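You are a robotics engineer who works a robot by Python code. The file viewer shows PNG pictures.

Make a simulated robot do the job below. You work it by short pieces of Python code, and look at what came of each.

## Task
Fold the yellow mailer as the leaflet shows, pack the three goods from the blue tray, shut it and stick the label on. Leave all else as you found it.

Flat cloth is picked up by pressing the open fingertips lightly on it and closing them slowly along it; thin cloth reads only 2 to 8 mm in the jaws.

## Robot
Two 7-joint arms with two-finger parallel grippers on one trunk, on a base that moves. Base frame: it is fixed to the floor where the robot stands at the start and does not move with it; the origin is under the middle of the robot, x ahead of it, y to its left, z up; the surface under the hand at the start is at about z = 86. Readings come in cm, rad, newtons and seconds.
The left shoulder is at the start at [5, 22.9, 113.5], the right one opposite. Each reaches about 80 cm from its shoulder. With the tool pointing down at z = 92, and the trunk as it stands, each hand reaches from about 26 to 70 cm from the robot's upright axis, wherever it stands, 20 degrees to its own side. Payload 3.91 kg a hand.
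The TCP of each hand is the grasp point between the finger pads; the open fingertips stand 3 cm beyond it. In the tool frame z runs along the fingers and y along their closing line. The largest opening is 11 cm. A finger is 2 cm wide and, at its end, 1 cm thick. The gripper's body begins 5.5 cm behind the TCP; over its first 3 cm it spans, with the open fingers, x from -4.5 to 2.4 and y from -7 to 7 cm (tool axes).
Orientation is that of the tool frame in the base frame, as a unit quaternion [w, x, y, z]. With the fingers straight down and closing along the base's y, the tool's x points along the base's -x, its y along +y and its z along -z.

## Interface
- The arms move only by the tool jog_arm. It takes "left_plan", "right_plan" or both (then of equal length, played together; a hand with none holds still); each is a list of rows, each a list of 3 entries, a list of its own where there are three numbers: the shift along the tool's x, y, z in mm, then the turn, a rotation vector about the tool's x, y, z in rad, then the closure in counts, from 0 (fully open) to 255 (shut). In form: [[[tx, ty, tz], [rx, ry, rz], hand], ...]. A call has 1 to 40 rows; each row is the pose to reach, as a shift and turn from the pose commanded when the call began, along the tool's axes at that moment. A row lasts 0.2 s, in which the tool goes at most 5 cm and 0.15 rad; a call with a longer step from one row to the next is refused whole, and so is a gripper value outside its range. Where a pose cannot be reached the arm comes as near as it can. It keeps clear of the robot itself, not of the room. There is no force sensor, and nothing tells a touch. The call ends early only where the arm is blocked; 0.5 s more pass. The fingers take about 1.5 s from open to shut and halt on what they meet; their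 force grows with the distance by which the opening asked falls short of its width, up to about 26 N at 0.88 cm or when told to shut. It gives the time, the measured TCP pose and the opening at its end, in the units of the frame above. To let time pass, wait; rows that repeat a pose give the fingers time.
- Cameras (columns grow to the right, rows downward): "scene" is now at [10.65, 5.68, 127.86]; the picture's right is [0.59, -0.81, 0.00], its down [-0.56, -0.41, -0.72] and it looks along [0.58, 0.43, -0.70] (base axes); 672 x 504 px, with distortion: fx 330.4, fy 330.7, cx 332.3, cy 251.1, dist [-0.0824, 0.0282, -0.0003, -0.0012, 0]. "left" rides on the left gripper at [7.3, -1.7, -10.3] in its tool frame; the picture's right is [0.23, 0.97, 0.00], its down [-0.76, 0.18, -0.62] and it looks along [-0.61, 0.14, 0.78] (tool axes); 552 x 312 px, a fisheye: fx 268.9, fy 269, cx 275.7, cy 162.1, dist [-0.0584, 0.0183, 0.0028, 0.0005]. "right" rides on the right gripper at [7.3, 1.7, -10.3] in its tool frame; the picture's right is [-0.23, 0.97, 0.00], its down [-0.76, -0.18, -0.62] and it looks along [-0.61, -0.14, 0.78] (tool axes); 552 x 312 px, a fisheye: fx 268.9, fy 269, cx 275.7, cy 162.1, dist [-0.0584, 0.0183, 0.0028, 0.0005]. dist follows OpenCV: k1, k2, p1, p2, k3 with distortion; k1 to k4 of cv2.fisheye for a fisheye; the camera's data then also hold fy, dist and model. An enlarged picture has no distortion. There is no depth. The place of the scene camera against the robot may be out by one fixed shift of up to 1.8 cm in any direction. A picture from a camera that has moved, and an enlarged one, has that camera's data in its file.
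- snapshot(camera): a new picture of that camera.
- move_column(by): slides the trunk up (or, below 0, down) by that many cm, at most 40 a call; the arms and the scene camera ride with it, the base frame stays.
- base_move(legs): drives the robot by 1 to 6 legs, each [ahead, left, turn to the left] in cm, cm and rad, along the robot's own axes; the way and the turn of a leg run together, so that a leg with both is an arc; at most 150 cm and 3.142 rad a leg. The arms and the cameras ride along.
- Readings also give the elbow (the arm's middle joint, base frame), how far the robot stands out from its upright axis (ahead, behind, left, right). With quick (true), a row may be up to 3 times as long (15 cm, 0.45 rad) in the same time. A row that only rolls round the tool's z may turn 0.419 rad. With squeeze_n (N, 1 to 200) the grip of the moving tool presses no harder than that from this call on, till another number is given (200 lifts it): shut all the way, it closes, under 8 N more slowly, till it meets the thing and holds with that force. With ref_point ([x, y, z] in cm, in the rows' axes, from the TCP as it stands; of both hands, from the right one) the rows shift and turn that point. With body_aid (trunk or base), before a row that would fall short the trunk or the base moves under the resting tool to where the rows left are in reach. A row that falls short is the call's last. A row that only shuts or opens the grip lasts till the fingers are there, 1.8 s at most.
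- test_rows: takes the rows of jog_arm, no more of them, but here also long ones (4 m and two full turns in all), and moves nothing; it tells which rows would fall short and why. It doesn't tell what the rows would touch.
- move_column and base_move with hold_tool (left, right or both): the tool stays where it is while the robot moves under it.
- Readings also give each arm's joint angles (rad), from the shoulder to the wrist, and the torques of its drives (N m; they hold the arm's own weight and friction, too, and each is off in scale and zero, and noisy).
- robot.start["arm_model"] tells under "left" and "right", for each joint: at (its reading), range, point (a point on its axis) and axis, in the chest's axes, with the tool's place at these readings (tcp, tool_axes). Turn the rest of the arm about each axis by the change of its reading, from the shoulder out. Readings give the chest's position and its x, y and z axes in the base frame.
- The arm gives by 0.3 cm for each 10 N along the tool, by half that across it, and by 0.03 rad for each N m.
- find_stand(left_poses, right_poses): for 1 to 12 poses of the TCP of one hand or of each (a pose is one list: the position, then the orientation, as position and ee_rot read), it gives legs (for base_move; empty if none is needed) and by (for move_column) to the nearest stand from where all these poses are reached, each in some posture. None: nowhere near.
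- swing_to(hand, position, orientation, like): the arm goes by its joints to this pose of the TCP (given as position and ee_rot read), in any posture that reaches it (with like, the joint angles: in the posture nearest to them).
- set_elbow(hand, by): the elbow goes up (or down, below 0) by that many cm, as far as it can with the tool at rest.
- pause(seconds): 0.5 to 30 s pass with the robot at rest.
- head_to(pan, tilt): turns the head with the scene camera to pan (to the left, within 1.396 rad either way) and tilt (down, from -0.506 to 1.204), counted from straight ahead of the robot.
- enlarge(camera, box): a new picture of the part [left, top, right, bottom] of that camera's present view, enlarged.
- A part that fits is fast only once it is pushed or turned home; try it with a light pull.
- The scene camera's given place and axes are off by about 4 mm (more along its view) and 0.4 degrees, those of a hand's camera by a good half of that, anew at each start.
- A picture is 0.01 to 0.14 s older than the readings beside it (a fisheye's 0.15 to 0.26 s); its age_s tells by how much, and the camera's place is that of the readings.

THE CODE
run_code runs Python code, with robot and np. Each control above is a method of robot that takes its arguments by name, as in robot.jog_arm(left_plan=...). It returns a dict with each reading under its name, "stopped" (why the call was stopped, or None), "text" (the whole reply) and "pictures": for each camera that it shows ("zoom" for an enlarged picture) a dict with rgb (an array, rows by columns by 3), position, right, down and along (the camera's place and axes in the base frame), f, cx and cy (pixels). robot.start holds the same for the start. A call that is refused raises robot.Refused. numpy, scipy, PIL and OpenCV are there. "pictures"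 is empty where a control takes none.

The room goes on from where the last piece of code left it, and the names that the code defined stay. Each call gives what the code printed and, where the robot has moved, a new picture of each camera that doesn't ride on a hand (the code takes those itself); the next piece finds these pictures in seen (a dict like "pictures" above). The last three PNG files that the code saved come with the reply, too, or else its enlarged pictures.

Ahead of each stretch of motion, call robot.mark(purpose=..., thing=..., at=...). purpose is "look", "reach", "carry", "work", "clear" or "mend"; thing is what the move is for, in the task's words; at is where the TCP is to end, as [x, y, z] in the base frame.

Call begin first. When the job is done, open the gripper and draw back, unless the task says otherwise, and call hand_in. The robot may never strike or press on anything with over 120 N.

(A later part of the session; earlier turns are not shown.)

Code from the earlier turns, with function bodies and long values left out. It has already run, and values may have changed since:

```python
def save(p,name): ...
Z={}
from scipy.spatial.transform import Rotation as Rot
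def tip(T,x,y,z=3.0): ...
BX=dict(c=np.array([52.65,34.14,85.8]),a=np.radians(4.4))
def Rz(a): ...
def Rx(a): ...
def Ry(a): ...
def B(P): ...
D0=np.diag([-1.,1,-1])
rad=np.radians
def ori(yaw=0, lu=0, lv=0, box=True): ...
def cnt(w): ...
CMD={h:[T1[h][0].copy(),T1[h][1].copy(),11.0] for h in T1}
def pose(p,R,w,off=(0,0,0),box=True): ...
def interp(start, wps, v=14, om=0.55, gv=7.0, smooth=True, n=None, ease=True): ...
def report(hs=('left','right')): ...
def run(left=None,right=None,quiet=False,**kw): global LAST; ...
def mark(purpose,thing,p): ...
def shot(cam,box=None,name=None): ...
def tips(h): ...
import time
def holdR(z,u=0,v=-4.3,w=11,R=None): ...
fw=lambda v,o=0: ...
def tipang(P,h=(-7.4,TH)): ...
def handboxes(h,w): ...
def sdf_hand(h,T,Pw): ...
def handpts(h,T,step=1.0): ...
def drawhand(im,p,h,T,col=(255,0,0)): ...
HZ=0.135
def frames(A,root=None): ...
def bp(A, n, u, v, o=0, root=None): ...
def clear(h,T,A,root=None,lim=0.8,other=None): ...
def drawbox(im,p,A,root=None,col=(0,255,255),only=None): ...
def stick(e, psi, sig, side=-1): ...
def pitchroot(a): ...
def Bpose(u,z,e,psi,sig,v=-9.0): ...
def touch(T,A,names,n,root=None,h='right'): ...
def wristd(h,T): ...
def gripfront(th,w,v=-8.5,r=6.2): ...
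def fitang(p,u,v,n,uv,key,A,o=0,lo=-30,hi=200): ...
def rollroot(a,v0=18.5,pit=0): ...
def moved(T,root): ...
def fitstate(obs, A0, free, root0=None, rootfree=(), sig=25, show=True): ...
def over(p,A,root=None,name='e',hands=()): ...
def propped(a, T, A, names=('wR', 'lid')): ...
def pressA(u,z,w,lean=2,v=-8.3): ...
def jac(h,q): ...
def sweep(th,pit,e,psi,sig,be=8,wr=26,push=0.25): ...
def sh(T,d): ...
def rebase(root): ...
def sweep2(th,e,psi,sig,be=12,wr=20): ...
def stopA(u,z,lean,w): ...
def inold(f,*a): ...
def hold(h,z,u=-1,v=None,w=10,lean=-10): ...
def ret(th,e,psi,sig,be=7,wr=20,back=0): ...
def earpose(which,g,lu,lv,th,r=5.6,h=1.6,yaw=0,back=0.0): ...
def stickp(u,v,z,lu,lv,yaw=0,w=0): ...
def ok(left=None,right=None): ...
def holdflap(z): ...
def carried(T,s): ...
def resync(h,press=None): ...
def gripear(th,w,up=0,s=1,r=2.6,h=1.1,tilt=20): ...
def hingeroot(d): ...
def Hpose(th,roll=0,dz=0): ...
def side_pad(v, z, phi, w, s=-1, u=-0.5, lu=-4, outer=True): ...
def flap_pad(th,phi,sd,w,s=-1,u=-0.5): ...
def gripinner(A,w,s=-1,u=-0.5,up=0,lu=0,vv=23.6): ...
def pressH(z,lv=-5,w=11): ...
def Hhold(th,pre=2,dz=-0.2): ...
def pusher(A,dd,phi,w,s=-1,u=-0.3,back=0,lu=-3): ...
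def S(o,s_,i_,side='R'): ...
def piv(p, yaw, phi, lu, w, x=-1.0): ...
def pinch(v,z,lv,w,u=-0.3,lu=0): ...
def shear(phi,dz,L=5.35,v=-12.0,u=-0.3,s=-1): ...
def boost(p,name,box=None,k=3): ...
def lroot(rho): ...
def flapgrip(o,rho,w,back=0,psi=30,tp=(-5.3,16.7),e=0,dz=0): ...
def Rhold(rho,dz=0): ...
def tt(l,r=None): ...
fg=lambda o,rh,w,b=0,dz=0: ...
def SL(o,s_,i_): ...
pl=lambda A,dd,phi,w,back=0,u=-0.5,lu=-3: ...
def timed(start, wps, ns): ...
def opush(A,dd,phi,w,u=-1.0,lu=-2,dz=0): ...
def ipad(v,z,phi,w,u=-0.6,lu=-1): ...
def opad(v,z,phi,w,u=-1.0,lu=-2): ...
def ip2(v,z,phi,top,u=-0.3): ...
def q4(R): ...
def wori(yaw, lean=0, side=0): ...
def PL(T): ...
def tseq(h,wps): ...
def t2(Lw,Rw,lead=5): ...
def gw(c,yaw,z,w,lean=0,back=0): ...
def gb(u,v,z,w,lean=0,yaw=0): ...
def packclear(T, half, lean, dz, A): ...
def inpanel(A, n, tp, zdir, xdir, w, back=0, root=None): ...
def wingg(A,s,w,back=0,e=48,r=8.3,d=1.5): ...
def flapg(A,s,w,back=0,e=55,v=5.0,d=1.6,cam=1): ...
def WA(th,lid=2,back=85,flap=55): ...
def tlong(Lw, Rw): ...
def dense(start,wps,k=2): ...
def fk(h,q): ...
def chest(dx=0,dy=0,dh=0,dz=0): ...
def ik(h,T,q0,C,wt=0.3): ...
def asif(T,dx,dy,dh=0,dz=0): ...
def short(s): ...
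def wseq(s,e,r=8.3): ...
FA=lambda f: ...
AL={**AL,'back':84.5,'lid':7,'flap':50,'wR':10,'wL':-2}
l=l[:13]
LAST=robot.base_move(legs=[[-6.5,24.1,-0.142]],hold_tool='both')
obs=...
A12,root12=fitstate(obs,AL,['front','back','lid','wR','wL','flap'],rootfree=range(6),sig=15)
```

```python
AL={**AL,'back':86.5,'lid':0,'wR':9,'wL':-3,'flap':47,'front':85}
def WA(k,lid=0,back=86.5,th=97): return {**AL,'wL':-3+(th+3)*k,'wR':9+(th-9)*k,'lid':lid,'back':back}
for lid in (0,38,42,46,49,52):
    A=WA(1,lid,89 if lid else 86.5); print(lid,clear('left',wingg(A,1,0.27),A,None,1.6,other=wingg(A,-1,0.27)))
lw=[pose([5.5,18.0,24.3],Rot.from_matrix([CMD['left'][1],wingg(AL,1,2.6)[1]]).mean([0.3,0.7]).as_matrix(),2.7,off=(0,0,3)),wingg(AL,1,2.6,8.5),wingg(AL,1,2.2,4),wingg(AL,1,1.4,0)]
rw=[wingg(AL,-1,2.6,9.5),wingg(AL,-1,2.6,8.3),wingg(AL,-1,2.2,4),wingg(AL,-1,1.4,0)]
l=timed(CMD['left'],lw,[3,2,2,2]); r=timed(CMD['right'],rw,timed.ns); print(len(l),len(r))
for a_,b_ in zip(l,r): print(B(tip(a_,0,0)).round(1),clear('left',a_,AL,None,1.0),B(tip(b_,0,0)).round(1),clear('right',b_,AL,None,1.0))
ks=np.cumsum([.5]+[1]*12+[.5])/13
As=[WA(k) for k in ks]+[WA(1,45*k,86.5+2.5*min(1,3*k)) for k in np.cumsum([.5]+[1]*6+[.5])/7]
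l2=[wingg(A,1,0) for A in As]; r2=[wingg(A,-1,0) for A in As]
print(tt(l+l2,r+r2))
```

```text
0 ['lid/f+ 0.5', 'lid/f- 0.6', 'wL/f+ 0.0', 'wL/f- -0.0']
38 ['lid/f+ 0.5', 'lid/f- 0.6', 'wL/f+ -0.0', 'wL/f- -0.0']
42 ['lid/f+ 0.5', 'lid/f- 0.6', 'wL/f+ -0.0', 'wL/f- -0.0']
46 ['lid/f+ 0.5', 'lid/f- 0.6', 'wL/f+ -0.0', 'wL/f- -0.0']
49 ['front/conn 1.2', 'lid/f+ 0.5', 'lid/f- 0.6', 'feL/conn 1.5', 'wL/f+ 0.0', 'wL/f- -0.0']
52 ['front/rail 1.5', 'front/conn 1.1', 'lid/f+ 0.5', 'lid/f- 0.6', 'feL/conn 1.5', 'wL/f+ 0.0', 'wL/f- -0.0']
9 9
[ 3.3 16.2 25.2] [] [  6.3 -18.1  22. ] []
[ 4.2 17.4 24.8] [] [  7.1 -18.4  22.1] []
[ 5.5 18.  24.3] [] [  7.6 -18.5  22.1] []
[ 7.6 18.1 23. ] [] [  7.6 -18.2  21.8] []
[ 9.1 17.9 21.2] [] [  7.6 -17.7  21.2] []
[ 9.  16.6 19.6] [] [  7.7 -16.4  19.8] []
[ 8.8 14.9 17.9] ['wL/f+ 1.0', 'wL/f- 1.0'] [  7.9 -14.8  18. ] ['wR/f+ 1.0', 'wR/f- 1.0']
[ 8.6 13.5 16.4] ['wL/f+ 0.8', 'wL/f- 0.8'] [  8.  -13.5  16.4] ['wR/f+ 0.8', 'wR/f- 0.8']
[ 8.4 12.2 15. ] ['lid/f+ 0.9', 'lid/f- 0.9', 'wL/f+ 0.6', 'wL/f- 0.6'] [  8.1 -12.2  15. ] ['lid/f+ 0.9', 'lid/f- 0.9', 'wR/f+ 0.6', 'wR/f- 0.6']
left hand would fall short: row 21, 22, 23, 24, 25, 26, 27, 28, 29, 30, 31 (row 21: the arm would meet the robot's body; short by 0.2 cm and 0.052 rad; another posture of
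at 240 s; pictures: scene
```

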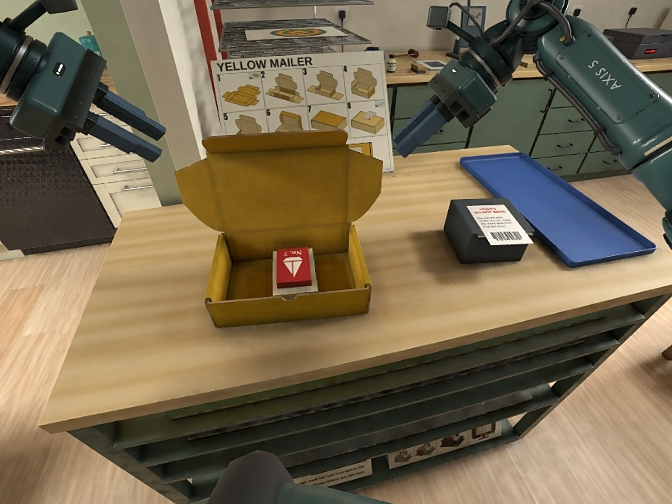

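```python
print(tlong(l+l2,r+r2))
C=chest()
for h,P in(('left',l+l2),('right',r+r2)):
    q=np.array(LAST[h+'_joint angles'])
    for i,T in enumerate(P):
        q,e=ik(h,T,q,C)
        if i%4==2 or i==len(P)-1: print(h,i,q.round(2),round(e,2),(C[0]+C[1]@fk(h,q)[2][3]).round(0))
```

```text
left hand would fall short: row 21, 22, 23, 24, 25, 26, 27, 28, 29, 30, 31 (row 21: the arm would meet the robot's body; short by 0.2 cm and 0.052 rad; another posture of the arm reaches the last pose; with body_aid the robot looks for a place from which the rows are in reach)
left 2 [ 1.45  0.59 -0.76  1.09  1.76 -1.8   2.1 ] 0.0 [ 40.  74. 111.]
left 6 [ 1.45  0.42 -0.85  0.77  1.74 -1.78  1.96] 0.0 [ 42.  69. 111.]
left 10 [ 1.3   0.52 -0.85  1.11  1.7  -1.57  2.27] 0.0 [ 40.  72. 107.]
left 14 [ 1.14  0.61 -0.74  1.57  1.32 -1.42  3.  ] 0.01 [ 38.  75. 103.]
left 18 [ 0.81 -0.15 -0.06  1.79  0.11 -1.95  3.  ] 0.0 [34. 54. 93.]
left 22 [ 0.78 -0.4  -0.02  1.79 -0.46 -1.89  3.  ] 3.46 [31. 47. 94.]
left 26 [ 0.31 -0.4  -0.16  2.18 -0.39 -1.39  3.  ] 3.38 [20. 48. 87.]
left 30 [-0.12 -0.4  -0.2   2.21 -0.27 -0.61  3.  ] 2.34 [ 9. 49. 85.]
right 2 [ 1.48  0.62 -0.95  1.07 -1.29  1.65 -0.87] 0.0 [ 29.  -4. 112.]
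right 6 [ 1.41  0.59 -0.98  1.13 -1.32  1.54 -0.84] 0.0 [ 29.  -3. 110.]
right 10 [ 1.34  0.62 -1.02  1.32 -1.42  1.35 -0.59] 0.0 [ 28.  -4. 108.]
right 14 [ 1.34  0.71 -1.09  1.65 -1.77  1.22  0.13] 0.0 [ 27.  -6. 108.]
right 18 [ 1.39  0.62 -1.17  1.79 -2.14  1.41  0.8 ] 0.0 [ 29.  -4. 109.]
right 22 [ 1.44  0.45 -1.25  1.73 -2.31  1.68  1.24] 0.0 [ 32.   1. 110.]
right 26 [ 1.35  0.56 -1.45  2.11 -2.85  1.66  1.56] 0.0 [ 30.  -2. 107.]
right 30 [ 1.98  0.1  -2.51  2.15 -2.86  1.75  2.66] 0.0 [ 34.  10. 124.]
at 240 s; pictures: scene
```

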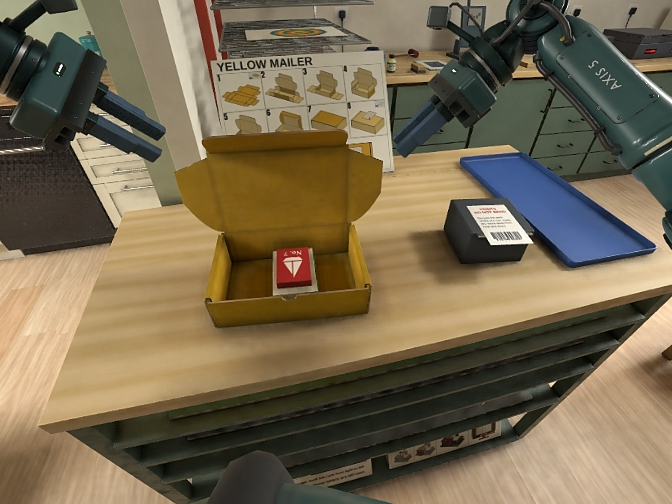

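```python
def wingg2(A,w,back=0,e=48,r=6.2,d=1.5):
    e=rad(e); return inpanel(A,'wL',(14+r,10.7+d),(-np.sin(e),-np.cos(e)),(-np.cos(e),np.sin(e)),w,back)
flt=lambda c:[x for x in c if not x.startswith(('lid/f','wL/f+','wL/f-','wR/f+','wR/f-'))]
for e in (40,46,52,58):
    for r_ in (5.5,6.3,7.1,7.9):
        print(e,r_,[flt(clear('left',wingg2(A,0.27,0,e,r_),A,None,1.8,other=wingg(A,-1,0.27))) for A in (WA(0),WA(1),WA(1,45,89))])
```

```text
40 5.5 [['wL/rail 1.0'], ['wL/rail 1.0'], ['base/cam 1.3', 'front/rail 0.6', 'front/body -0.0', 'front/cam 1.2', 'feL/f+ 1.2', 'feL/rail 0.3', 'feL/body 0.2', 'wL/rail 1.0', 'oL/f+ 1.1', 'oL/rail 0.0', 'oL/body -0.1', 'sL/f+ 0.9', 'sL/rail 0.0', 'sL/body 0.0', 'iL/f+ 0.9', 'iL/rail 0.1', 'iL/body 0.0', 'table -0.73']]
40 6.3 [['wL/rail 1.5'], ['wL/rail 1.5'], ['front/rail 0.7', 'front/body 0.6', 'front/cam 1.7', 'feL/f+ 1.8', 'feL/rail 0.9', 'feL/body 0.8', 'wL/rail 1.5', 'oL/f+ 1.6', 'oL/rail 0.6', 'oL/body 0.6', 'sL/f+ 1.5', 'sL/rail 0.7', 'sL/body 0.8', 'iL/f+ 1.5', 'iL/rail 0.7', 'iL/body 0.8', 'table -0.16']]
40 7.1 [[], [], ['front/rail 1.3', 'front/body 1.2', 'feL/rail 1.5', 'feL/body 1.4', 'oL/rail 1.2', 'oL/body 1.4', 'sL/rail 1.3', 'sL/body 1.6', 'iL/rail 1.3', 'iL/body 1.6', 'table 0.42']]
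40 7.9 [[], [], ['table 0.99']]
46 5.5 [['wL/rail 0.8'], ['wL/rail 0.8'], ['front/rail 1.2', 'front/body 1.1', 'feL/rail 1.3', 'feL/body 1.3', 'wL/rail 0.8', 'oL/f+ 1.7', 'oL/rail 1.0', 'oL/body 1.0', 'sL/f+ 1.7', 'sL/rail 1.0', 'sL/body 1.0', 'iL/f+ 1.7', 'iL/rail 1.1', 'iL/body 1.1', 'table 0.77']]
46 6.3 [['wL/rail 1.3'], ['wL/rail 1.3'], ['front/rail 1.7', 'front/body 1.6', 'wL/rail 1.3', 'oL/rail 1.6', 'oL/body 1.6', 'sL/rail 1.6', 'iL/rail 1.6', 'table 1.34']]
46 7.1 [[], ['flap/conn 1.3'], ['flap/conn 1.3']]
46 7.9 [[], ['flap/conn 0.7'], ['flap/conn 0.7']]
52 5.5 [['wL/rail 0.7'], ['flap/conn 1.1', 'wL/rail 0.7'], ['flap/conn 1.1', 'wL/rail 0.7', 'oL/f+ 1.7', 'sL/f+ 1.7', 'iL/f+ 1.7']]
52 6.3 [['wL/rail 1.3'], ['flap/conn 0.7', 'wL/rail 1.3'], ['flap/conn 0.7', 'wL/rail 1.3']]
52 7.1 [[], ['flap/conn 0.2'], ['flap/conn 0.2']]
52 7.9 [[], ['flap/body 1.6', 'flap/conn -0.3'], ['flap/body 1.6', 'flap/conn -0.3']]
58 5.5 [['wL/rail 0.6'], ['flap/body 1.8', 'flap/conn -0.1', 'flap/flange 1.5', 'wL/rail 0.6'], ['flap/body 1.8', 'flap/conn -0.1', 'flap/flange 1.5', 'wL/rail 0.6', 'oL/f+ 1.8', 'sL/f+ 1.7', 'iL/f+ 1.7']]
58 6.3 [['wL/rail 1.3'], ['flap/body 1.3', 'flap/conn -0.5', 'wL/rail 1.3'], ['flap/body 1.3', 'flap/conn -0.5', 'wL/rail 1.3']]
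58 7.1 [[], ['flap/rail 1.4', 'flap/body 0.9', 'flap/conn -0.8'], ['flap/rail 1.4', 'flap/body 0.9', 'flap/conn -0.8']]
58 7.9 [[], ['flap/rail 0.9', 'flap/body 0.5', 'flap/conn -0.8'], ['flap/rail 0.9', 'flap/body 0.5', 'flap/conn -0.8']]
at 240 s; pictures: none, as the robot has not moved
```

```python
wl=lambda A,w,b=0: wingg2(A,w,b,46,6.4,1.5)
wr=lambda A,w,b=0: wingg(A,-1,w,b)
pre=wl(AL,2.6,8.5)
def rollpath(a,b,sgn,n):
    Rh=a[1]@Rz(sgn*np.pi); rv=Rot.from_matrix(Rh.T@b[1]).as_rotvec(); ks=np.cumsum([.5]+[1]*(n-2)+[.5])/(n-1); out=[]
    for k in ks:
        R=a[1]@Rz(sgn*np.pi*k)@Rot.from_rotvec(rv*k).as_matrix(); out.append([a[0]+(b[0]-a[0])*k,R,a[2]+(b[2]-a[2])*k])
    return out
for sgn in (1,-1):
    P=rollpath(CMD['left'],pre,sgn,12); q=np.array(LAST['left_joint angles']); print('sgn',sgn,[c for T in P for c in clear('left',T,AL,None,1.5)])
    P2=P+[wl(AL,0,4)]+[wl(A,0) for A in [AL]+As]
    for i,T in enumerate(P2):
        q,e=ik('left',T,q,C)
        if i%4==3 or i==len(P2)-1: print(i,q.round(2),round(e,2),(C[0]+C[1]@fk('left',q)[2][3]).round(0))
```

```text
sgn 1 []
3 [ 1.22  0.75 -0.65  1.57  1.62 -1.42  1.23] 0.0 [ 37.  78. 106.]
7 [ 1.2   0.63 -0.59  1.24  1.76 -1.55 -0.1 ] 0.0 [ 38.  75. 105.]
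11 [ 1.46  0.42 -0.75  0.67  1.67 -1.87 -1.26] 0.0 [ 42.  69. 111.]
15 [ 1.2   0.5  -0.74  1.14  1.63 -1.57 -0.89] 0.0 [ 40.  72. 104.]
19 [ 1.08  0.64 -0.75  1.61  1.32 -1.34 -0.15] 0.0 [ 37.  76. 102.]
23 [ 1.08  0.58 -0.84  1.83  0.85 -1.48  0.58] 0.0 [ 38.  74. 102.]
27 [ 1.15  0.4  -0.95  1.78  0.55 -1.78  1.05] 0.0 [ 40.  68. 102.]
31 [ 0.98  0.54 -1.14  2.1   0.04 -1.62  1.29] 0.0 [37. 73. 98.]
35 [ 0.82  0.6  -1.35  2.1  -0.59 -1.48  1.55] 0.0 [33. 75. 95.]
sgn -1 []
3 [ 1.09  0.24 -0.07  1.51  0.93 -2.01  3.  ] 2.21 [ 40.  65. 101.]
7 [ 2.12 -0.4   2.13  1.24 -1.65 -1.67  3.  ] 1.44 [ 35.  48. 127.]
11 [ 2.27 -0.16  2.57  1.69 -1.51 -1.38  3.  ] 18.13 [ 35.  54. 132.]
15 [ 2.16 -0.32  2.57  1.81 -1.2  -1.4   3.  ] 17.15 [ 36.  49. 128.]
19 [ 2.16 -0.39  2.57  2.03 -0.85 -1.41  3.  ] 19.07 [ 35.  47. 128.]
23 [ 2.14 -0.4   2.57  2.15 -0.61 -1.44  3.  ] 23.47 [ 35.  47. 127.]
27 [ 2.11 -0.4   2.57  2.13 -0.39 -1.39  3.  ] 28.95 [ 36.  47. 126.]
31 [ 2.   -0.4   2.57  2.24 -0.39 -1.8   3.  ] 25.11 [ 37.  47. 124.]
35 [ 1.65 -0.4   2.57  1.85 -0.06 -2.01  3.  ] 22.28 [ 39.  47. 114.]
at 240 s; pictures: none, as the robot has not moved
```

```python
def rows(h,ps,base=None):
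    P0,R0,_=base or CMD[h]; out=[]; prev=np.zeros(3)
    for p in ps:
        rv=Rot.from_matrix(R0.T@p[1]).as_rotvec(); a=np.linalg.norm(rv)
        if a>1e-6:
            alt=rv*(a-2*np.pi)/a
            if np.linalg.norm(alt-prev)<np.linalg.norm(rv-prev): rv=alt
        prev=rv; out.append([(10*R0.T@(p[0]-P0)).tolist(),rv.tolist(),cnt(p[2])])
    return out
l=rollpath(CMD['left'],pre,1,13); l+=[l[-1]]
r=interp(CMD['right'],[wr(AL,2.6,8.5)],n=len(l))
full_l=l[::2]+[wl(AL,0,4),wl(AL,0)]+[wl(A,0) for A in As]; full_r=r[::2]+[wr(AL,0,4),wr(AL,0)]+[wr(A,0) for A in As]
s=tlong(full_l,full_r); print(s); assert 'every row' in s
mark('reach','mailer lid wings',wl(AL,0)); run(l,r,quick=True); time.sleep(0.5)
shot('scene',[130,60,470,360],'s1'); shot('left',[180,20,400,220],'l2'); shot('right',[170,20,390,220],'r2')
over(Z['l2'],AL,None,'e1'); over(Z['r2'],AL,None,'e2'); save(Z['s1'],'s1.png')
```

```text
every row is in reach
["left joints allow a turn about the tool's z of: [1.745, -4.189]", "right joints allow a turn about the tool's z of: [3.84, -2.094]"]
left box [ 9.2  20.17 21.37] err(box) [-0.04 -0.01  0.08] rot err [0.005 0.002 0.002] w 2.54 q [1.445, 0.417, -0.698, 0.684, 1.634, -1.88, -1.248] elbow [41.81, 68.52, 111.27] tq [17.13, 1.07, 2.75, 4.27, 0.64, 0.19, 0.08]
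right box [  7.44 -19.73  23.64] err(box) [-0.    0.05  0.06] rot err [-0.001 -0.005  0.003] w 2.63 q [1.463, 0.613, -0.942, 1.082, -1.3, 1.63, -0.866] elbow [29.02, -3.79, 111.4] tq [19.62, 0.55, 3.96, 1.85, 0.75, -0.73, 0.12]
t 242.9 chest [3.49, 39.58, 113.28]
at 243 s; pictures: scene, e1.png, e2.png, s1.png
```

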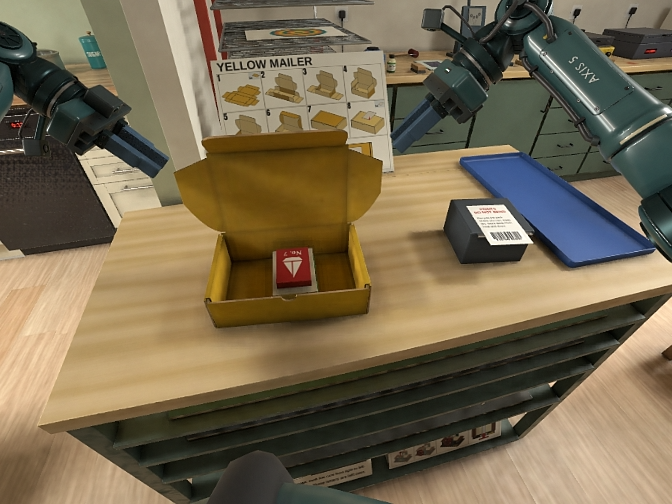

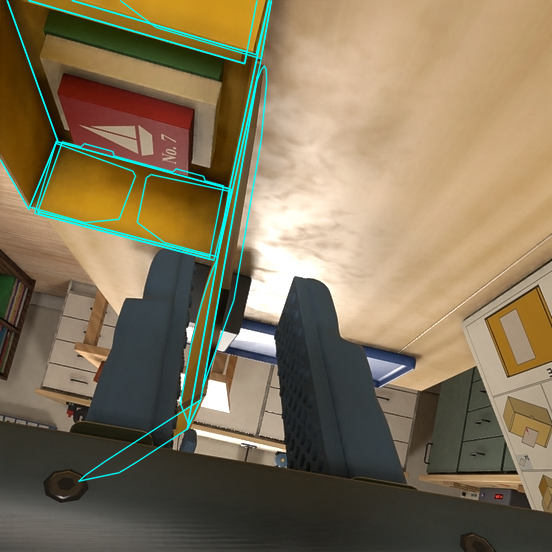

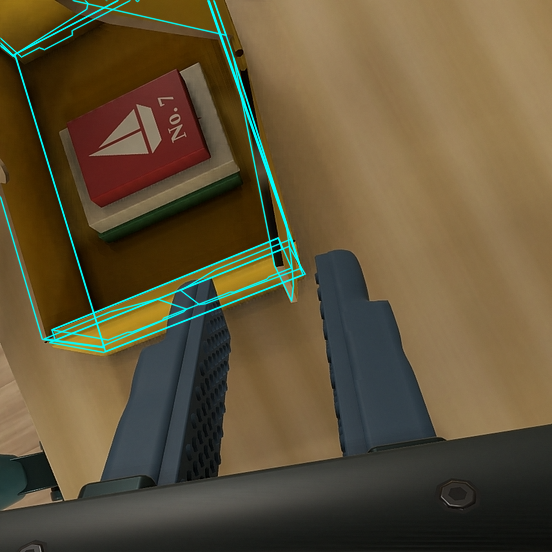

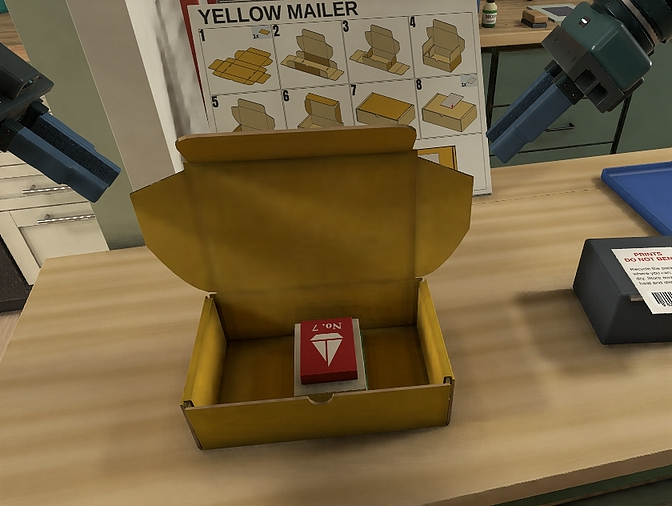

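```python
l=timed(CMD['left'],[wl(AL,2.3,4.2),wl(AL,1.5,0)],[3,3])+[wl(AL,0.3),wl(AL,0)]
r=timed(CMD['right'],[wr(AL,2.3,4.2),wr(AL,1.5,0)],[3,3])+[wr(AL,0.3),wr(AL,0)]
ok(l,r); mark('reach','mailer lid wings',l[-1]); run(l,r); assert 0.1<LAST['left_width']<0.5 and 0.1<LAST['right_width']<0.5
l=[wl(A,0) for A in As[:14]]; r=[wr(A,0) for A in As[:14]]
ok(l+[wl(A,0) for A in As[14:]],r+[wr(A,0) for A in As[14:]]); mark('work','mailer lid wings',l[-1]); run(l,r); time.sleep(0.5)
shot('scene',[130,90,470,360],'s1'); shot('left',None,'l1'); shot('right',None,'r1')
```

```text
8 every row is in reach
["left joints allow a turn about the tool's z of: [1.745, -4.189]", "right joints allow a turn about the tool's z of: [3.84, -2.094]"]
left box [ 8.51 14.27 15.08] err(box) [-0.05 -0.01 -0.12] rot err [0.002 0.002 0.004] w 0.25 q [1.279, 0.403, -0.738, 0.89, 1.653, -1.717, -1.155] elbow [40.84, 68.44, 106.15] tq [17.04, 1.09, 3.61, 4.03, 0.72, 0.25, 0.01]
right box [  7.9  -14.22  17.18] err(box) [-0.05 -0.06 -0.04] rot err [-0.001  0.001  0.001] w 0.24 q [1.353, 0.545, -0.986, 1.147, -1.356, 1.48, -0.831] elbow [29.82, -1.95, 108.16] tq [18.54, 0.34, 4.67, 4.15, 1.08, -0.79, 0.07]
t 245.2 chest [3.48, 39.53, 112.97]
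22 every row is in reach
["left joints allow a turn about the tool's z of: [4.538, -2.793]", "right joints allow a turn about the tool's z of: [2.094, -4.538]"]
left box [ 4.81 10.18 15.37] err(box) [-0.01 -0.09 -0.06] rot err [ 0.002 -0.004  0.002] w 0.24 q [1.143, 0.396, -0.946, 1.789, 0.538, -1.789, 1.045] elbow [39.67, 68.1, 102.06] tq [15.07, 0.32, 4.91, 2.72, -0.51, 0.32, -0.02]
right box [  5.02 -10.42  17.36] err(box) [ 0.   -0.15 -0.04] rot err [ 0.004 -0.003 -0.001] w 0.24 q [1.435, 0.45, -1.237, 1.731, -2.318, 1.679, 1.237] elbow [31.67, 0.87, 109.67] tq [17.56, 0.23, 5.22, 1.04, -1.1, -0.55, 0.2]
t 248.5 chest [3.48, 39.53, 113.02]
at 248 s; pictures: scene, s1.png, l1.png, r1.png
```

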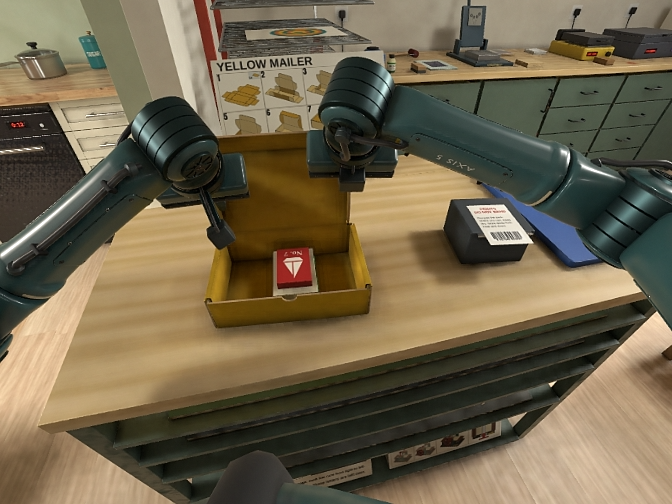

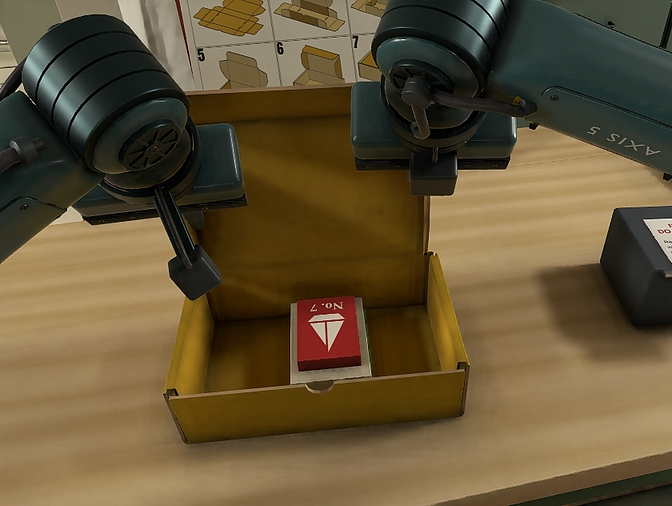

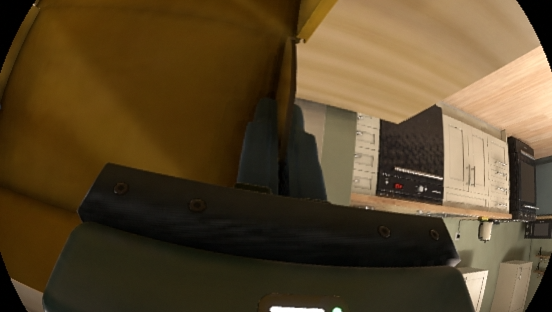

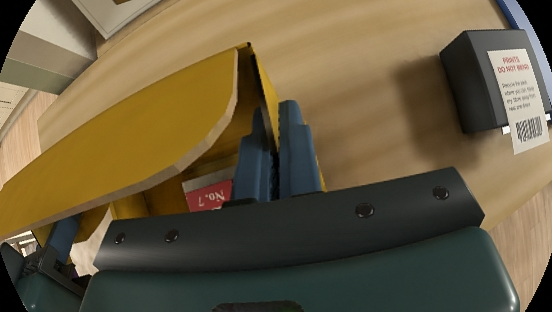

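```python
l=[wl(A,0) for A in As[14:]]; r=[wr(A,0) for A in As[14:]]
ok(l,r); mark('work','mailer lid',l[-1]); run(l,r); time.sleep(0.5)
shot('scene',[150,130,450,360],'s1'); shot('left',None,'l1'); shot('right',None,'r1')
```

```text
8 every row is in reach
["left joints allow a turn about the tool's z of: [5.585, -2.094]", "right joints allow a turn about the tool's z of: [0.349, -5.76]"]
left box [-0.99 10.24 10.52] err(box) [-0.05 -0.03  0.15] rot err [ 0.003  0.    -0.002] w 0.24 q [0.819, 0.6, -1.349, 2.1, -0.593, -1.48, 1.552] elbow [33.27, 74.7, 95.44] tq [10.51, 0.6, 4.5, 4.0, -0.97, 0.25, 0.17]
right box [ -2.45 -10.41  11.81] err(box) [-0.19 -0.13 -0.03] rot err [0.002 0.    0.004] w 0.24 q [1.984, 0.086, -2.522, 2.155, -2.859, 1.745, 2.679] elbow [33.55, 10.51, 124.34] tq [12.66, 0.4, 2.42, -1.28, -0.35, 0.11, 0.06]
t 250.7 chest [3.44, 39.55, 113.38]
at 251 s; pictures: scene, s1.png, l1.png, r1.png
```

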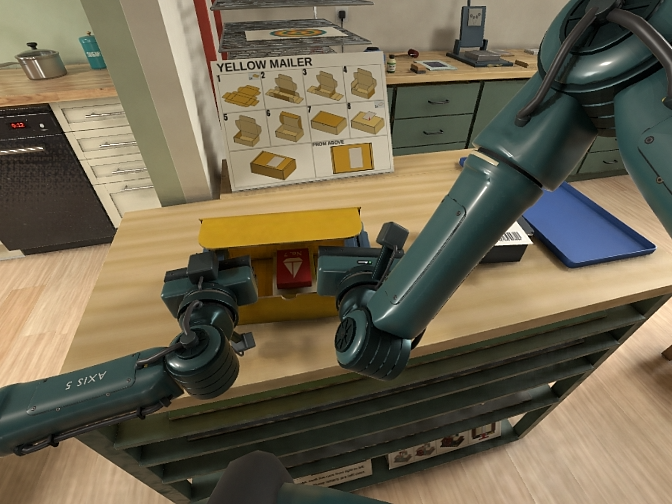

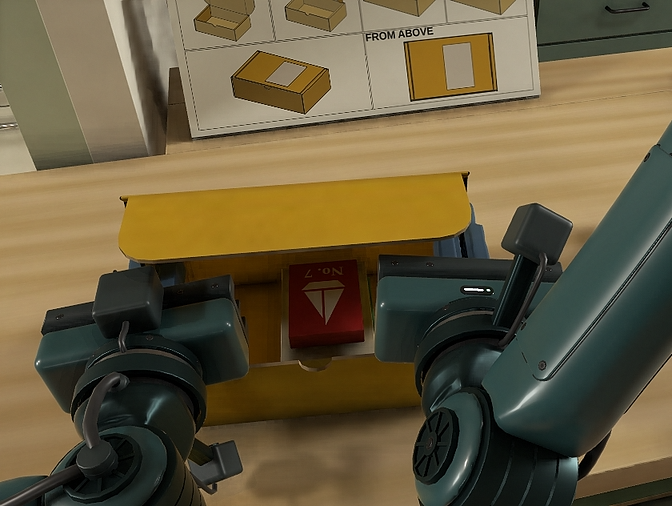

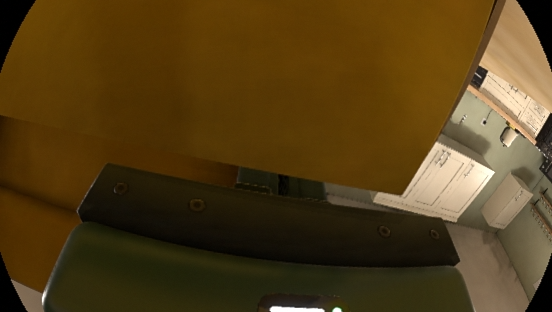

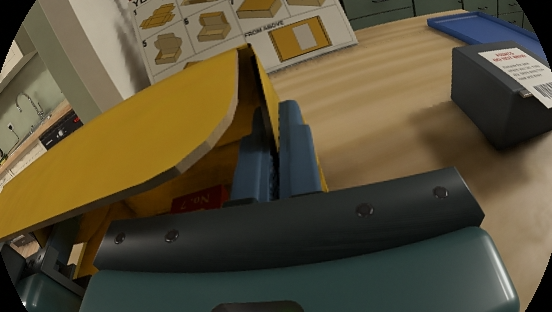

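```python
def LA(al,ph,back=88,th=91): return {**AL,'back':back,'lid':180-back-al,'flap':ph,'wL':th,'wR':th}
def straddle(A,a=3.9,b=9.5,v=-2,lam=None,w=None,pf=0.0,pr=0.0):
    F=frames(A); Pf=bp(A,'flap',28.5+a,v,-HZ+pf); Pr=bp(A,'lid',14+b,v,-HZ+pr); d=Pr-Pf
    if lam is None: lam=np.degrees(np.arctan2(d[2],d[0])); w=np.linalg.norm(d)
    return pose(Pf,ori(-90,-lam,0),w,off=(0,-w/2,3))
AE=As[-1]; print(AE['lid'],AE['back'])
S0=straddle(LA(46,51),3.7,lam=-10,w=7.2); S0u=sh(S0,[0,0,2.5])
a1=wr(AE,1.6,0.7); a2=wr(AE,1.8,5.6); a3=sh(wr(AE,1.8,6.5),[0,-3.2,1.0])
def mixR(a,b,k): return Rot.from_matrix([a[1],b[1]]).mean([1-k,k]).as_matrix()
a3[1]=mixR(a2,S0,0.1)
a4=pose([-7.5,-14,19],mixR(a2,S0,0.42),3.5,off=(0,0,3)); a5=pose([-4.5,-7,21],mixR(a2,S0,0.8),6.3,off=(0,0,3))
r=timed(CMD['right'],[a1,a2,a3,a4,a5,S0u,S0],[2,3,2,3,3,3,3]); print(timed.ns)
Ac={**LA(46,47,89),'wL':97}
for T in r: print(B(tip(T,0,0)).round(1),round(T[2],1),[c for c in clear('right',T,Ac,None,1.0,other=CMD['left'])])
print(tlong(None,r))
```

```text
45.0 89.0
[2, 3, 2, 6, 10, 3, 3]
[  0.5 -10.5  11.6] 1.0 ['lid/f+ 0.9', 'lid/f- 0.6', 'wR/f+ -0.2', 'wR/f- 0.5']
[  0.  -10.5  11.7] 1.6 ['lid/f- 0.9', 'wR/f+ 0.1', 'wR/f- 0.8']
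[ -1.3 -10.3  11.7] 1.7 ['wR/f+ 0.1', 'wR/f- 1.0']
[ -3.3 -10.1  11.9] 1.8 ['wR/f+ 0.1']
[ -4.8 -10.1  12. ] 1.8 ['wR/f+ 0.2']
[ -5.4 -11.4  12.4] 1.8 ['wR/f- 0.5']
[ -5.7 -13.   12.9] 1.8 []
[ -6.  -13.4  13.8] 1.9 []
[ -6.4 -13.7  14.9] 2.1 []
[ -6.7 -13.9  16.1] 2.4 []
[ -7.  -14.   17.4] 2.8 []
[ -7.3 -14.1  18.4] 3.2 []
[ -7.5 -14.   19. ] 3.5 []
[ -7.6 -13.8  19.3] 3.8 []
[ -7.6 -13.4  19.7] 4.1 []
[ -7.4 -12.9  19.9] 4.3 []
[ -7.2 -12.3  20.2] 4.6 []
[ -6.8 -11.6  20.4] 4.9 []
[ -6.4 -10.7  20.6] 5.2 []
[-6.  -9.9 20.8] 5.4 []
[-5.5 -9.  20.9] 5.7 []
[-5. -8. 21.] 6.0 []
[-4.5 -7.  21. ] 6.3 []
[-3.8 -5.3 20.6] 6.7 []
[-2.9 -3.1 19.7] 7.0 []
[-2.5 -2.  18.8] 7.2 []
[-2.5 -2.  18. ] 7.2 []
[-2.5 -2.  17.2] 7.2 ['flap/f- 0.6']
[-2.5 -2.  16.3] 7.2 ['flap/f- -0.2']
right hand would fall short: row 8, 9, 10, 11, 12, 13, 14, 15, 16, 17, 18, 19 (row 8: joint 3, 5 at its end (1 is at the shoulder); short by 0.6 cm and 0.035 rad; another posture of the arm reaches the last pose; with body_aid the robot looks for a place from which the rows are in reach)
at 251 s; pictures: scene
```

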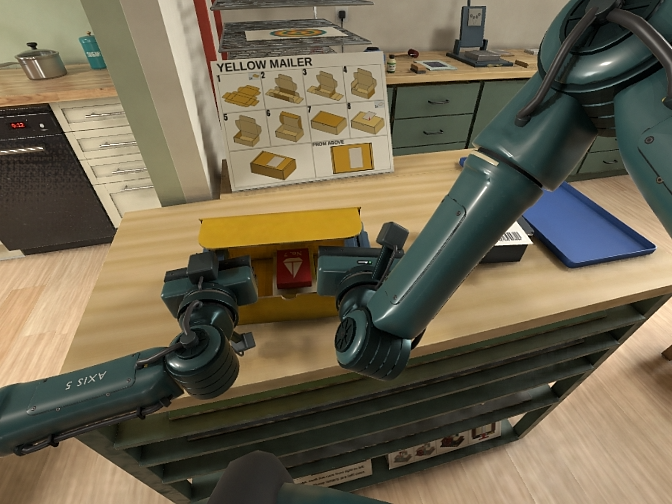

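```python
def RR(yaw,lean,side=0): return ori(0,-lean,side)@Rz(-rad(yaw)) if False else Rz(BX['a'])@Ry(-rad(lean))@Rx(-rad(side))@Rz(rad(yaw))@D0
a2=wr(AE,1.8,6.2)
for k,(y4,l4,y5,l5) in enumerate([(-178,50,-135,12),(-170,45,-125,5),(-182,40,-140,5)]):
    a3=pose([-6.3,-13.3,13.2],RR(-184,76),1.9,off=(0,0,3)); a4=pose([-7,-14,18.3],RR(y4,l4),3.0,off=(0,0,3)); a5=pose([-4.8,-8.5,21],RR(y5,l5),5.8,off=(0,0,3))
    r=timed(CMD['right'],[a1,a2,a3,a4,a5,S0u,S0],[2,3,2,3,3,3,3]); print(timed.ns,short(tlong(None,r)))
    print([(i,c) for i,T in enumerate(r) for c in clear('right',T,Ac,None,1.0,other=CMD['left']) if i>4])
```

```text
[2, 3, 2, 4, 8, 8, 3] right: rows 8-9 (row 8: joint 4 at its end; short by 0.8 cm and 0.052 rad)
[(28, 'flap/f- 0.7'), (29, 'flap/f- -0.2')]
[2, 3, 2, 5, 9, 7, 3] right: rows 8-9 (row 8: joint 4 at its end; short by 0.6 cm and 0.052 rad)
[(29, 'flap/f- 0.7'), (30, 'flap/f- -0.2')]
[2, 3, 2, 5, 8, 9, 3] every row is in reach
[(30, 'flap/f- 0.7'), (31, 'flap/f- -0.2')]
at 251 s; pictures: scene
```

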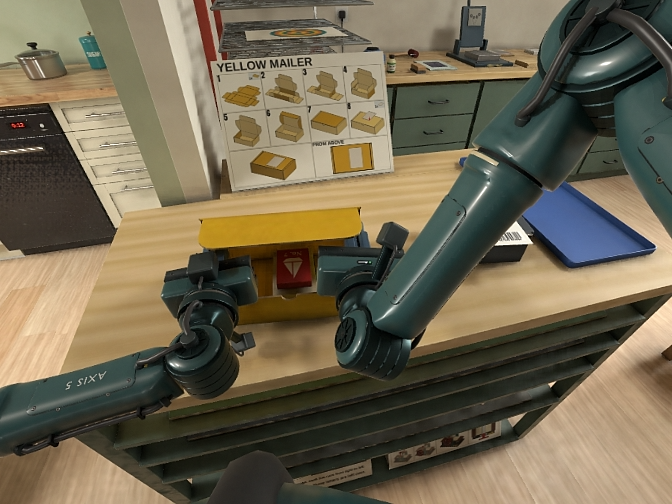

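```python
r=timed(CMD['right'],[a1,a2,a3,a4,a5,S0u],[2,3,2,5,8,8]); ok(None,r)
mark('reach','mailer tuck flap',S0); run(None,r); report(['left']); time.sleep(0.5)
shot('scene',[150,150,450,360],'s1'); shot('right',None,'r1'); shot('scene',[320,195,390,320],'s2')
```

```text
28 every row is in reach
["right joints allow a turn about the tool's z of: [3.84, -2.443]"]
right box [-2.09 -2.06 21.83] err(box) [-0.06 -0.06  0.08] rot err [0.    0.    0.001] w 7.21 q [1.96, 0.119, -1.777, 1.103, -1.011, 1.712, -0.602] elbow [33.6, 10.46, 124.4] tq [17.95, 1.1, 4.2, -3.53, 0.36, -0.23, 0.2]
t 256.9 chest [3.43, 39.46, 113.14]
left box [-1.03 10.13 10.3 ] err(box) [-0.09 -0.13 -0.07] rot err [-0.002 -0.002 -0.002] w 0.24 q [0.819, 0.602, -1.347, 2.105, -0.593, -1.478, 1.552] elbow [33.08, 74.76, 95.11] tq [9.39, 0.69, 3.6, 3.42, -0.29, -0.05, -0.02]
t 256.9 chest [3.43, 39.46, 113.14]
at 257 s; pictures: scene, s1.png, r1.png, s2.png
```

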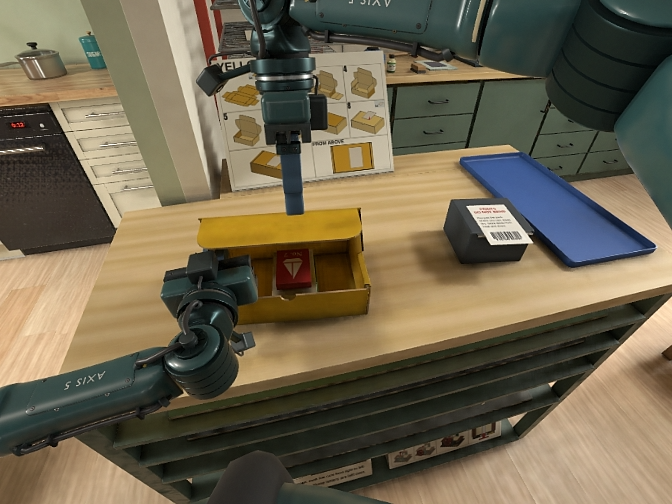

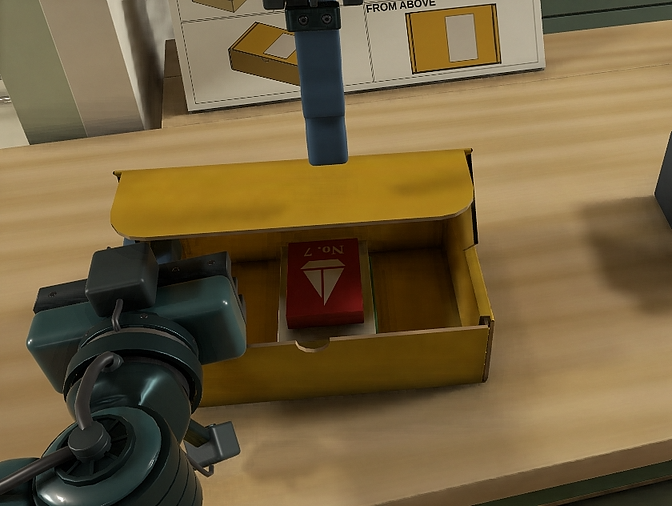

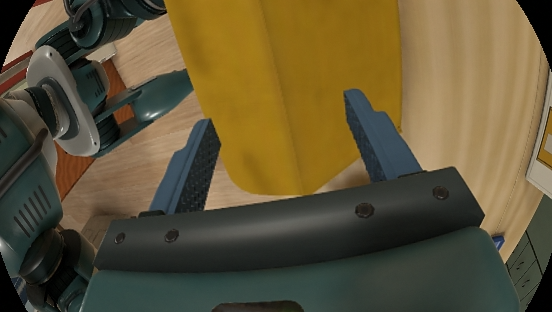

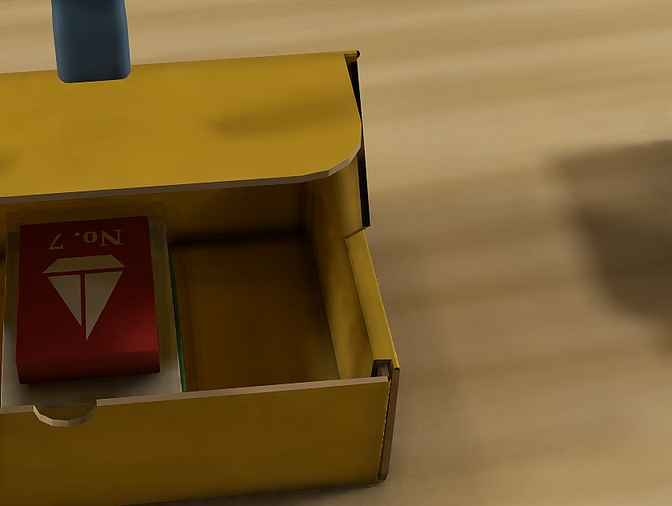

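```python
obs=[(Z['s2'],358,52,'lid',28.5,-10.75,0),(Z['s2'],366,226,'wR',26,-16.4,0),(Z['s2'],310,176,'flap',34.5,-8.7,-HZ),(Z['s2'],388,381,'front',-13.92,-11.55,-HZ),(Z['s2'],379,483,'front',-7.4,-11.55,-HZ),(Z['s2'],399,369,'oR',-7.55,-18.4,-HZ),
(Z['s1'],113,173,'lid',28.5,10.75,0),(Z['s1'],138,237,'flap',34.5,8.7,-HZ),(Z['s1'],312,340,'front',-13.92,0,0),(Z['r1'],304,196,'lid',28.5,-10.6,-HZ),(Z['r1'],402,133,'back',14,-11.55,-HZ)]
A13,root13=fitstate(obs,LA(46,47,88),['front','back','lid','wR','flap'],rootfree=[0,1,2,5],sig=8); shot('right',[150,0,430,210],'r2'); over(Z['r2'],A13,root13,'e1'); over(Z['s1'],A13,root13,'e2')
print(bp(A13,'lid',28.5,0,0,root13),bp(LA(46,47),'lid',28.5,0,0))
```

```text
{'front': 85.4, 'back': 86.0, 'lid': 49.4, 'wR': 86.4, 'flap': 49.6} root [-0.02 -0.05  0.16  0.    0.   -1.24] res [2.  0.5 9.1 0.7 4.6 0.3 4.6 6.  2.  1.4 4.6]
[-2.438  0.006 17.004] [-2.394  0.    17.111]
at 257 s; pictures: r2.png, e1.png, e2.png
```

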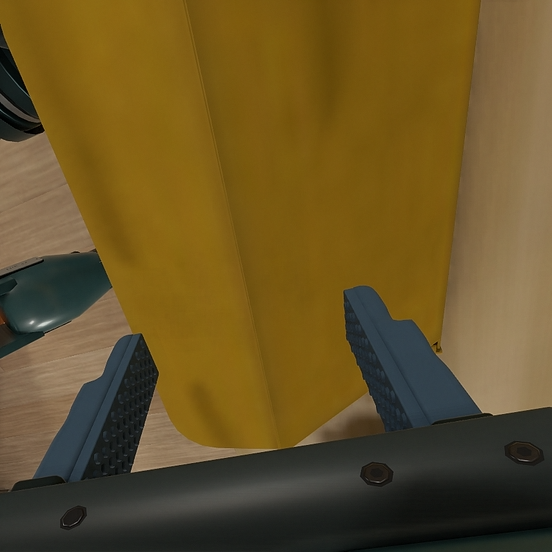

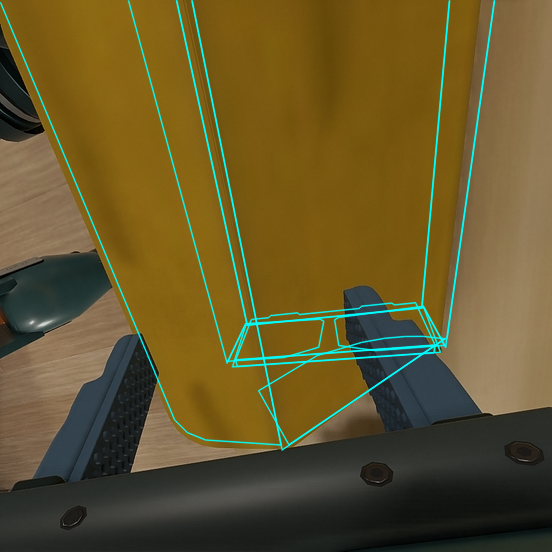

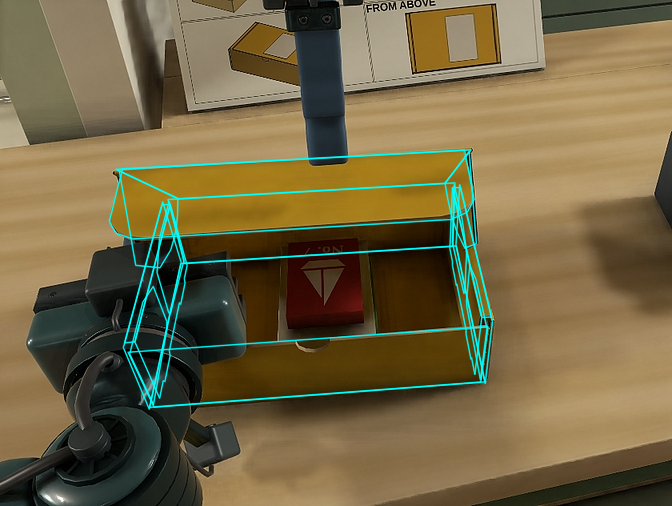

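```python
S0=straddle(LA(45,53,87),3.7,lam=-10,w=7.2)
r=timed(CMD['right'],[S0],[4])
b1=wl(AE,1.6,0.6); b2=wl(AE,1.8,7.0); b3=pose([-7.8,14.5,12.2],RR(3,78),1.8,off=(0,0,3)); b4=pose([-6,20,14],RR(0,30,10),1.0,off=(0,0,3))
l=[CMD['left']]*4+timed(CMD['left'],[b1,b2,b3,b4],[2,3,2,5]); print(timed.ns)
for T in l[4:]: print(B(tip(T,0,0)).round(1),round(T[2],1),clear('left',T,{**LA(45,53,87),'wL':92},None,1.0,other=S0))
ok(l,r)
```

```text
[2, 3, 2, 7]
[ 1.9 10.5 10.3] 1.0 ['lid/f+ 0.9', 'lid/f- 0.6', 'flap/conn 0.9', 'wL/f+ -0.1', 'wL/f- 0.5']
[ 1.5 10.5 10.3] 1.6 ['lid/f- 0.9', 'flap/conn 0.9', 'wL/f+ 0.2', 'wL/f- 0.8']
[-0.1 10.3 10.3] 1.7 ['wL/f+ 0.2', 'wL/f- 1.0']
[-2.8 10.  10.4] 1.8 ['wL/f+ 0.2']
[-4.9  9.9 10.5] 1.8 ['wL/f+ 0.3']
[-6.6 11.9 11.3] 1.8 []
[-7.8 14.5 12.2] 1.8 []
[-8.  15.7 12.7] 1.8 []
[-8.2 16.8 13.1] 1.7 []
[-8.3 17.7 13.5] 1.6 []
[-8.2 18.6 13.8] 1.5 []
[-7.8 19.2 14. ] 1.4 []
[-7.1 19.7 14. ] 1.2 []
[-6. 20. 14.] 1.0 []
18 left hand would fall short: row 11, 12, 13, 14, 15, 16, 17, 18 (row 11: joint 4 at its end (1 is at the shoulder); short by 1.2 cm and 0.035 rad; another posture of the arm reaches the last pose; with body_aid the robot looks for a place from which the rows are in reach)
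Traceback (most recent call last):
  File "code179", line 7, in <module>
    ok(l,r)
    ~~^^^^^
  File "code66", line 14, in ok
    assert 'every row is in reach' in t['text']
           ^^^^^^^^^^^^^^^^^^^^^^^^^^^^^^^^^^^^
AssertionError
at 257 s; pictures: scene
```

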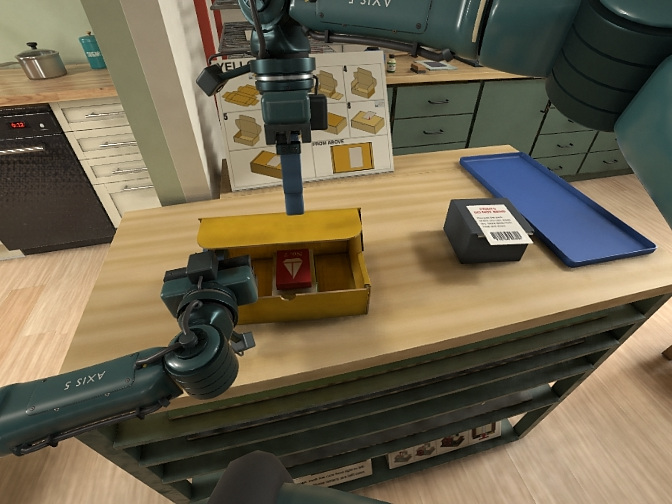

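```python
b2=wl(AE,1.8,7.7)
for yz,ln,zz in [(-12,80,12),(-20,75,13),(0,70,13.5)]:
    b3=pose([-5.8,14.2,zz],Rz(rad(yz))@RR(0,ln),1.8,off=(0,0,3)); b4=pose([-2,20.5,14],Rz(rad(2.2*yz))@RR(0,35,5 if yz else 20),1.0,off=(0,0,3))
    l=[CMD['left']]*4+timed(CMD['left'],[b1,b2,b3,b4],[2,3,3,5]); s=short(tlong(l,r+[r[-1]]*(len(l)-4))); cl=[(i,c) for i,T in enumerate(l) for c in clear('left',T,{**LA(45,53,87),'wL':92},None,0.7,other=S0) if i>7]
    print(timed.ns,s,cl)
    if 'every' in s and all(float(c.split()[-1])>0.1 for i,c in cl): break
```

```text
[2, 3, 4, 8] left: rows 14-15 (row 14: joint 4 at its end; short by 0.6 cm and 0.035 rad) []
[2, 3, 5, 7] left: rows 14-15 (row 14: joint 4 at its end; short by 1.4 cm and 0.105 rad) []
[2, 3, 3, 6] left: rows 12-14 (row 12: joint 4 at its end; short by 0.7 cm and 0.035 rad) []
at 257 s; pictures: scene
```

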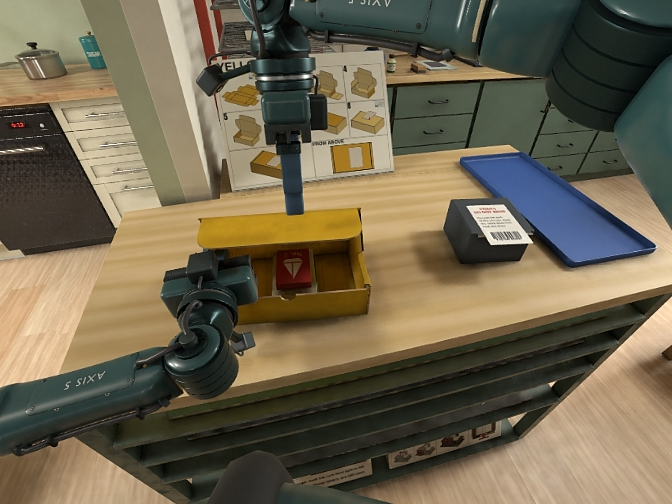

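```python
b3=pose([-5.2,13.4,10.8],RR(-3,87),1.8,off=(0,0,3)); b3b=pose([-0.5,19,12.0],RR(0,72),1.4,off=(0,0,3)); b4=pose([-1,21,13.5],RR(0,35,8),1.0,off=(0,0,3))
l=[CMD['left']]*4+timed(CMD['left'],[b1,b2,b3,b3b,b4],[2,3,2,3,5]); s=short(tlong(l,r+[r[-1]]*(len(l)-4))); cl=[(i,c) for i,T in enumerate(l) for c in clear('left',T,{**LA(45,53,87),'wL':92},None,0.9,other=S0) if i>7]
print(timed.ns,s,cl)
assert 'every' in s and all(float(c.split()[-1])>0.1 for i,c in cl)
mark('clear','mailer left wing',l[-1]); run(l,r); time.sleep(0.5)
shot('scene',[150,150,450,360],'s1'); shot('left',None,'l1'); shot('right',[150,0,430,210],'r2')
```

```text
[2, 3, 2, 3, 6] every row is in reach [(8, 'wL/f+ 0.9'), (9, 'wL/f- 0.6')]
["left joints allow a turn about the tool's z of: [4.014, -2.094]", "right joints allow a turn about the tool's z of: [3.84, -2.443]"]
left box [-2.73 21.27 15.91] err(box) [-0.02 -0.15 -0.02] rot err [-0.     0.001 -0.001] w 0.96 q [1.25, 1.035, -1.045, 2.122, 1.122, -1.415, 0.965] elbow [31.78, 84.89, 108.94] tq [10.47, 2.3, 5.58, 0.68, -0.33, 0.4, 0.05]
right box [-2.22 -2.12 18.93] err(box) [-0.14 -0.12  0.05] rot err [ 0.     0.    -0.001] w 7.2 q [1.918, 0.134, -1.794, 1.154, -1.038, 1.655, -0.583] elbow [33.8, 9.98, 123.13] tq [17.18, 1.43, 3.86, -2.54, 0.0, -0.21, 0.15]
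t 262.0 chest [3.45, 39.47, 113.14]
at 262 s; pictures: scene, s1.png, l1.png, r2.png
```

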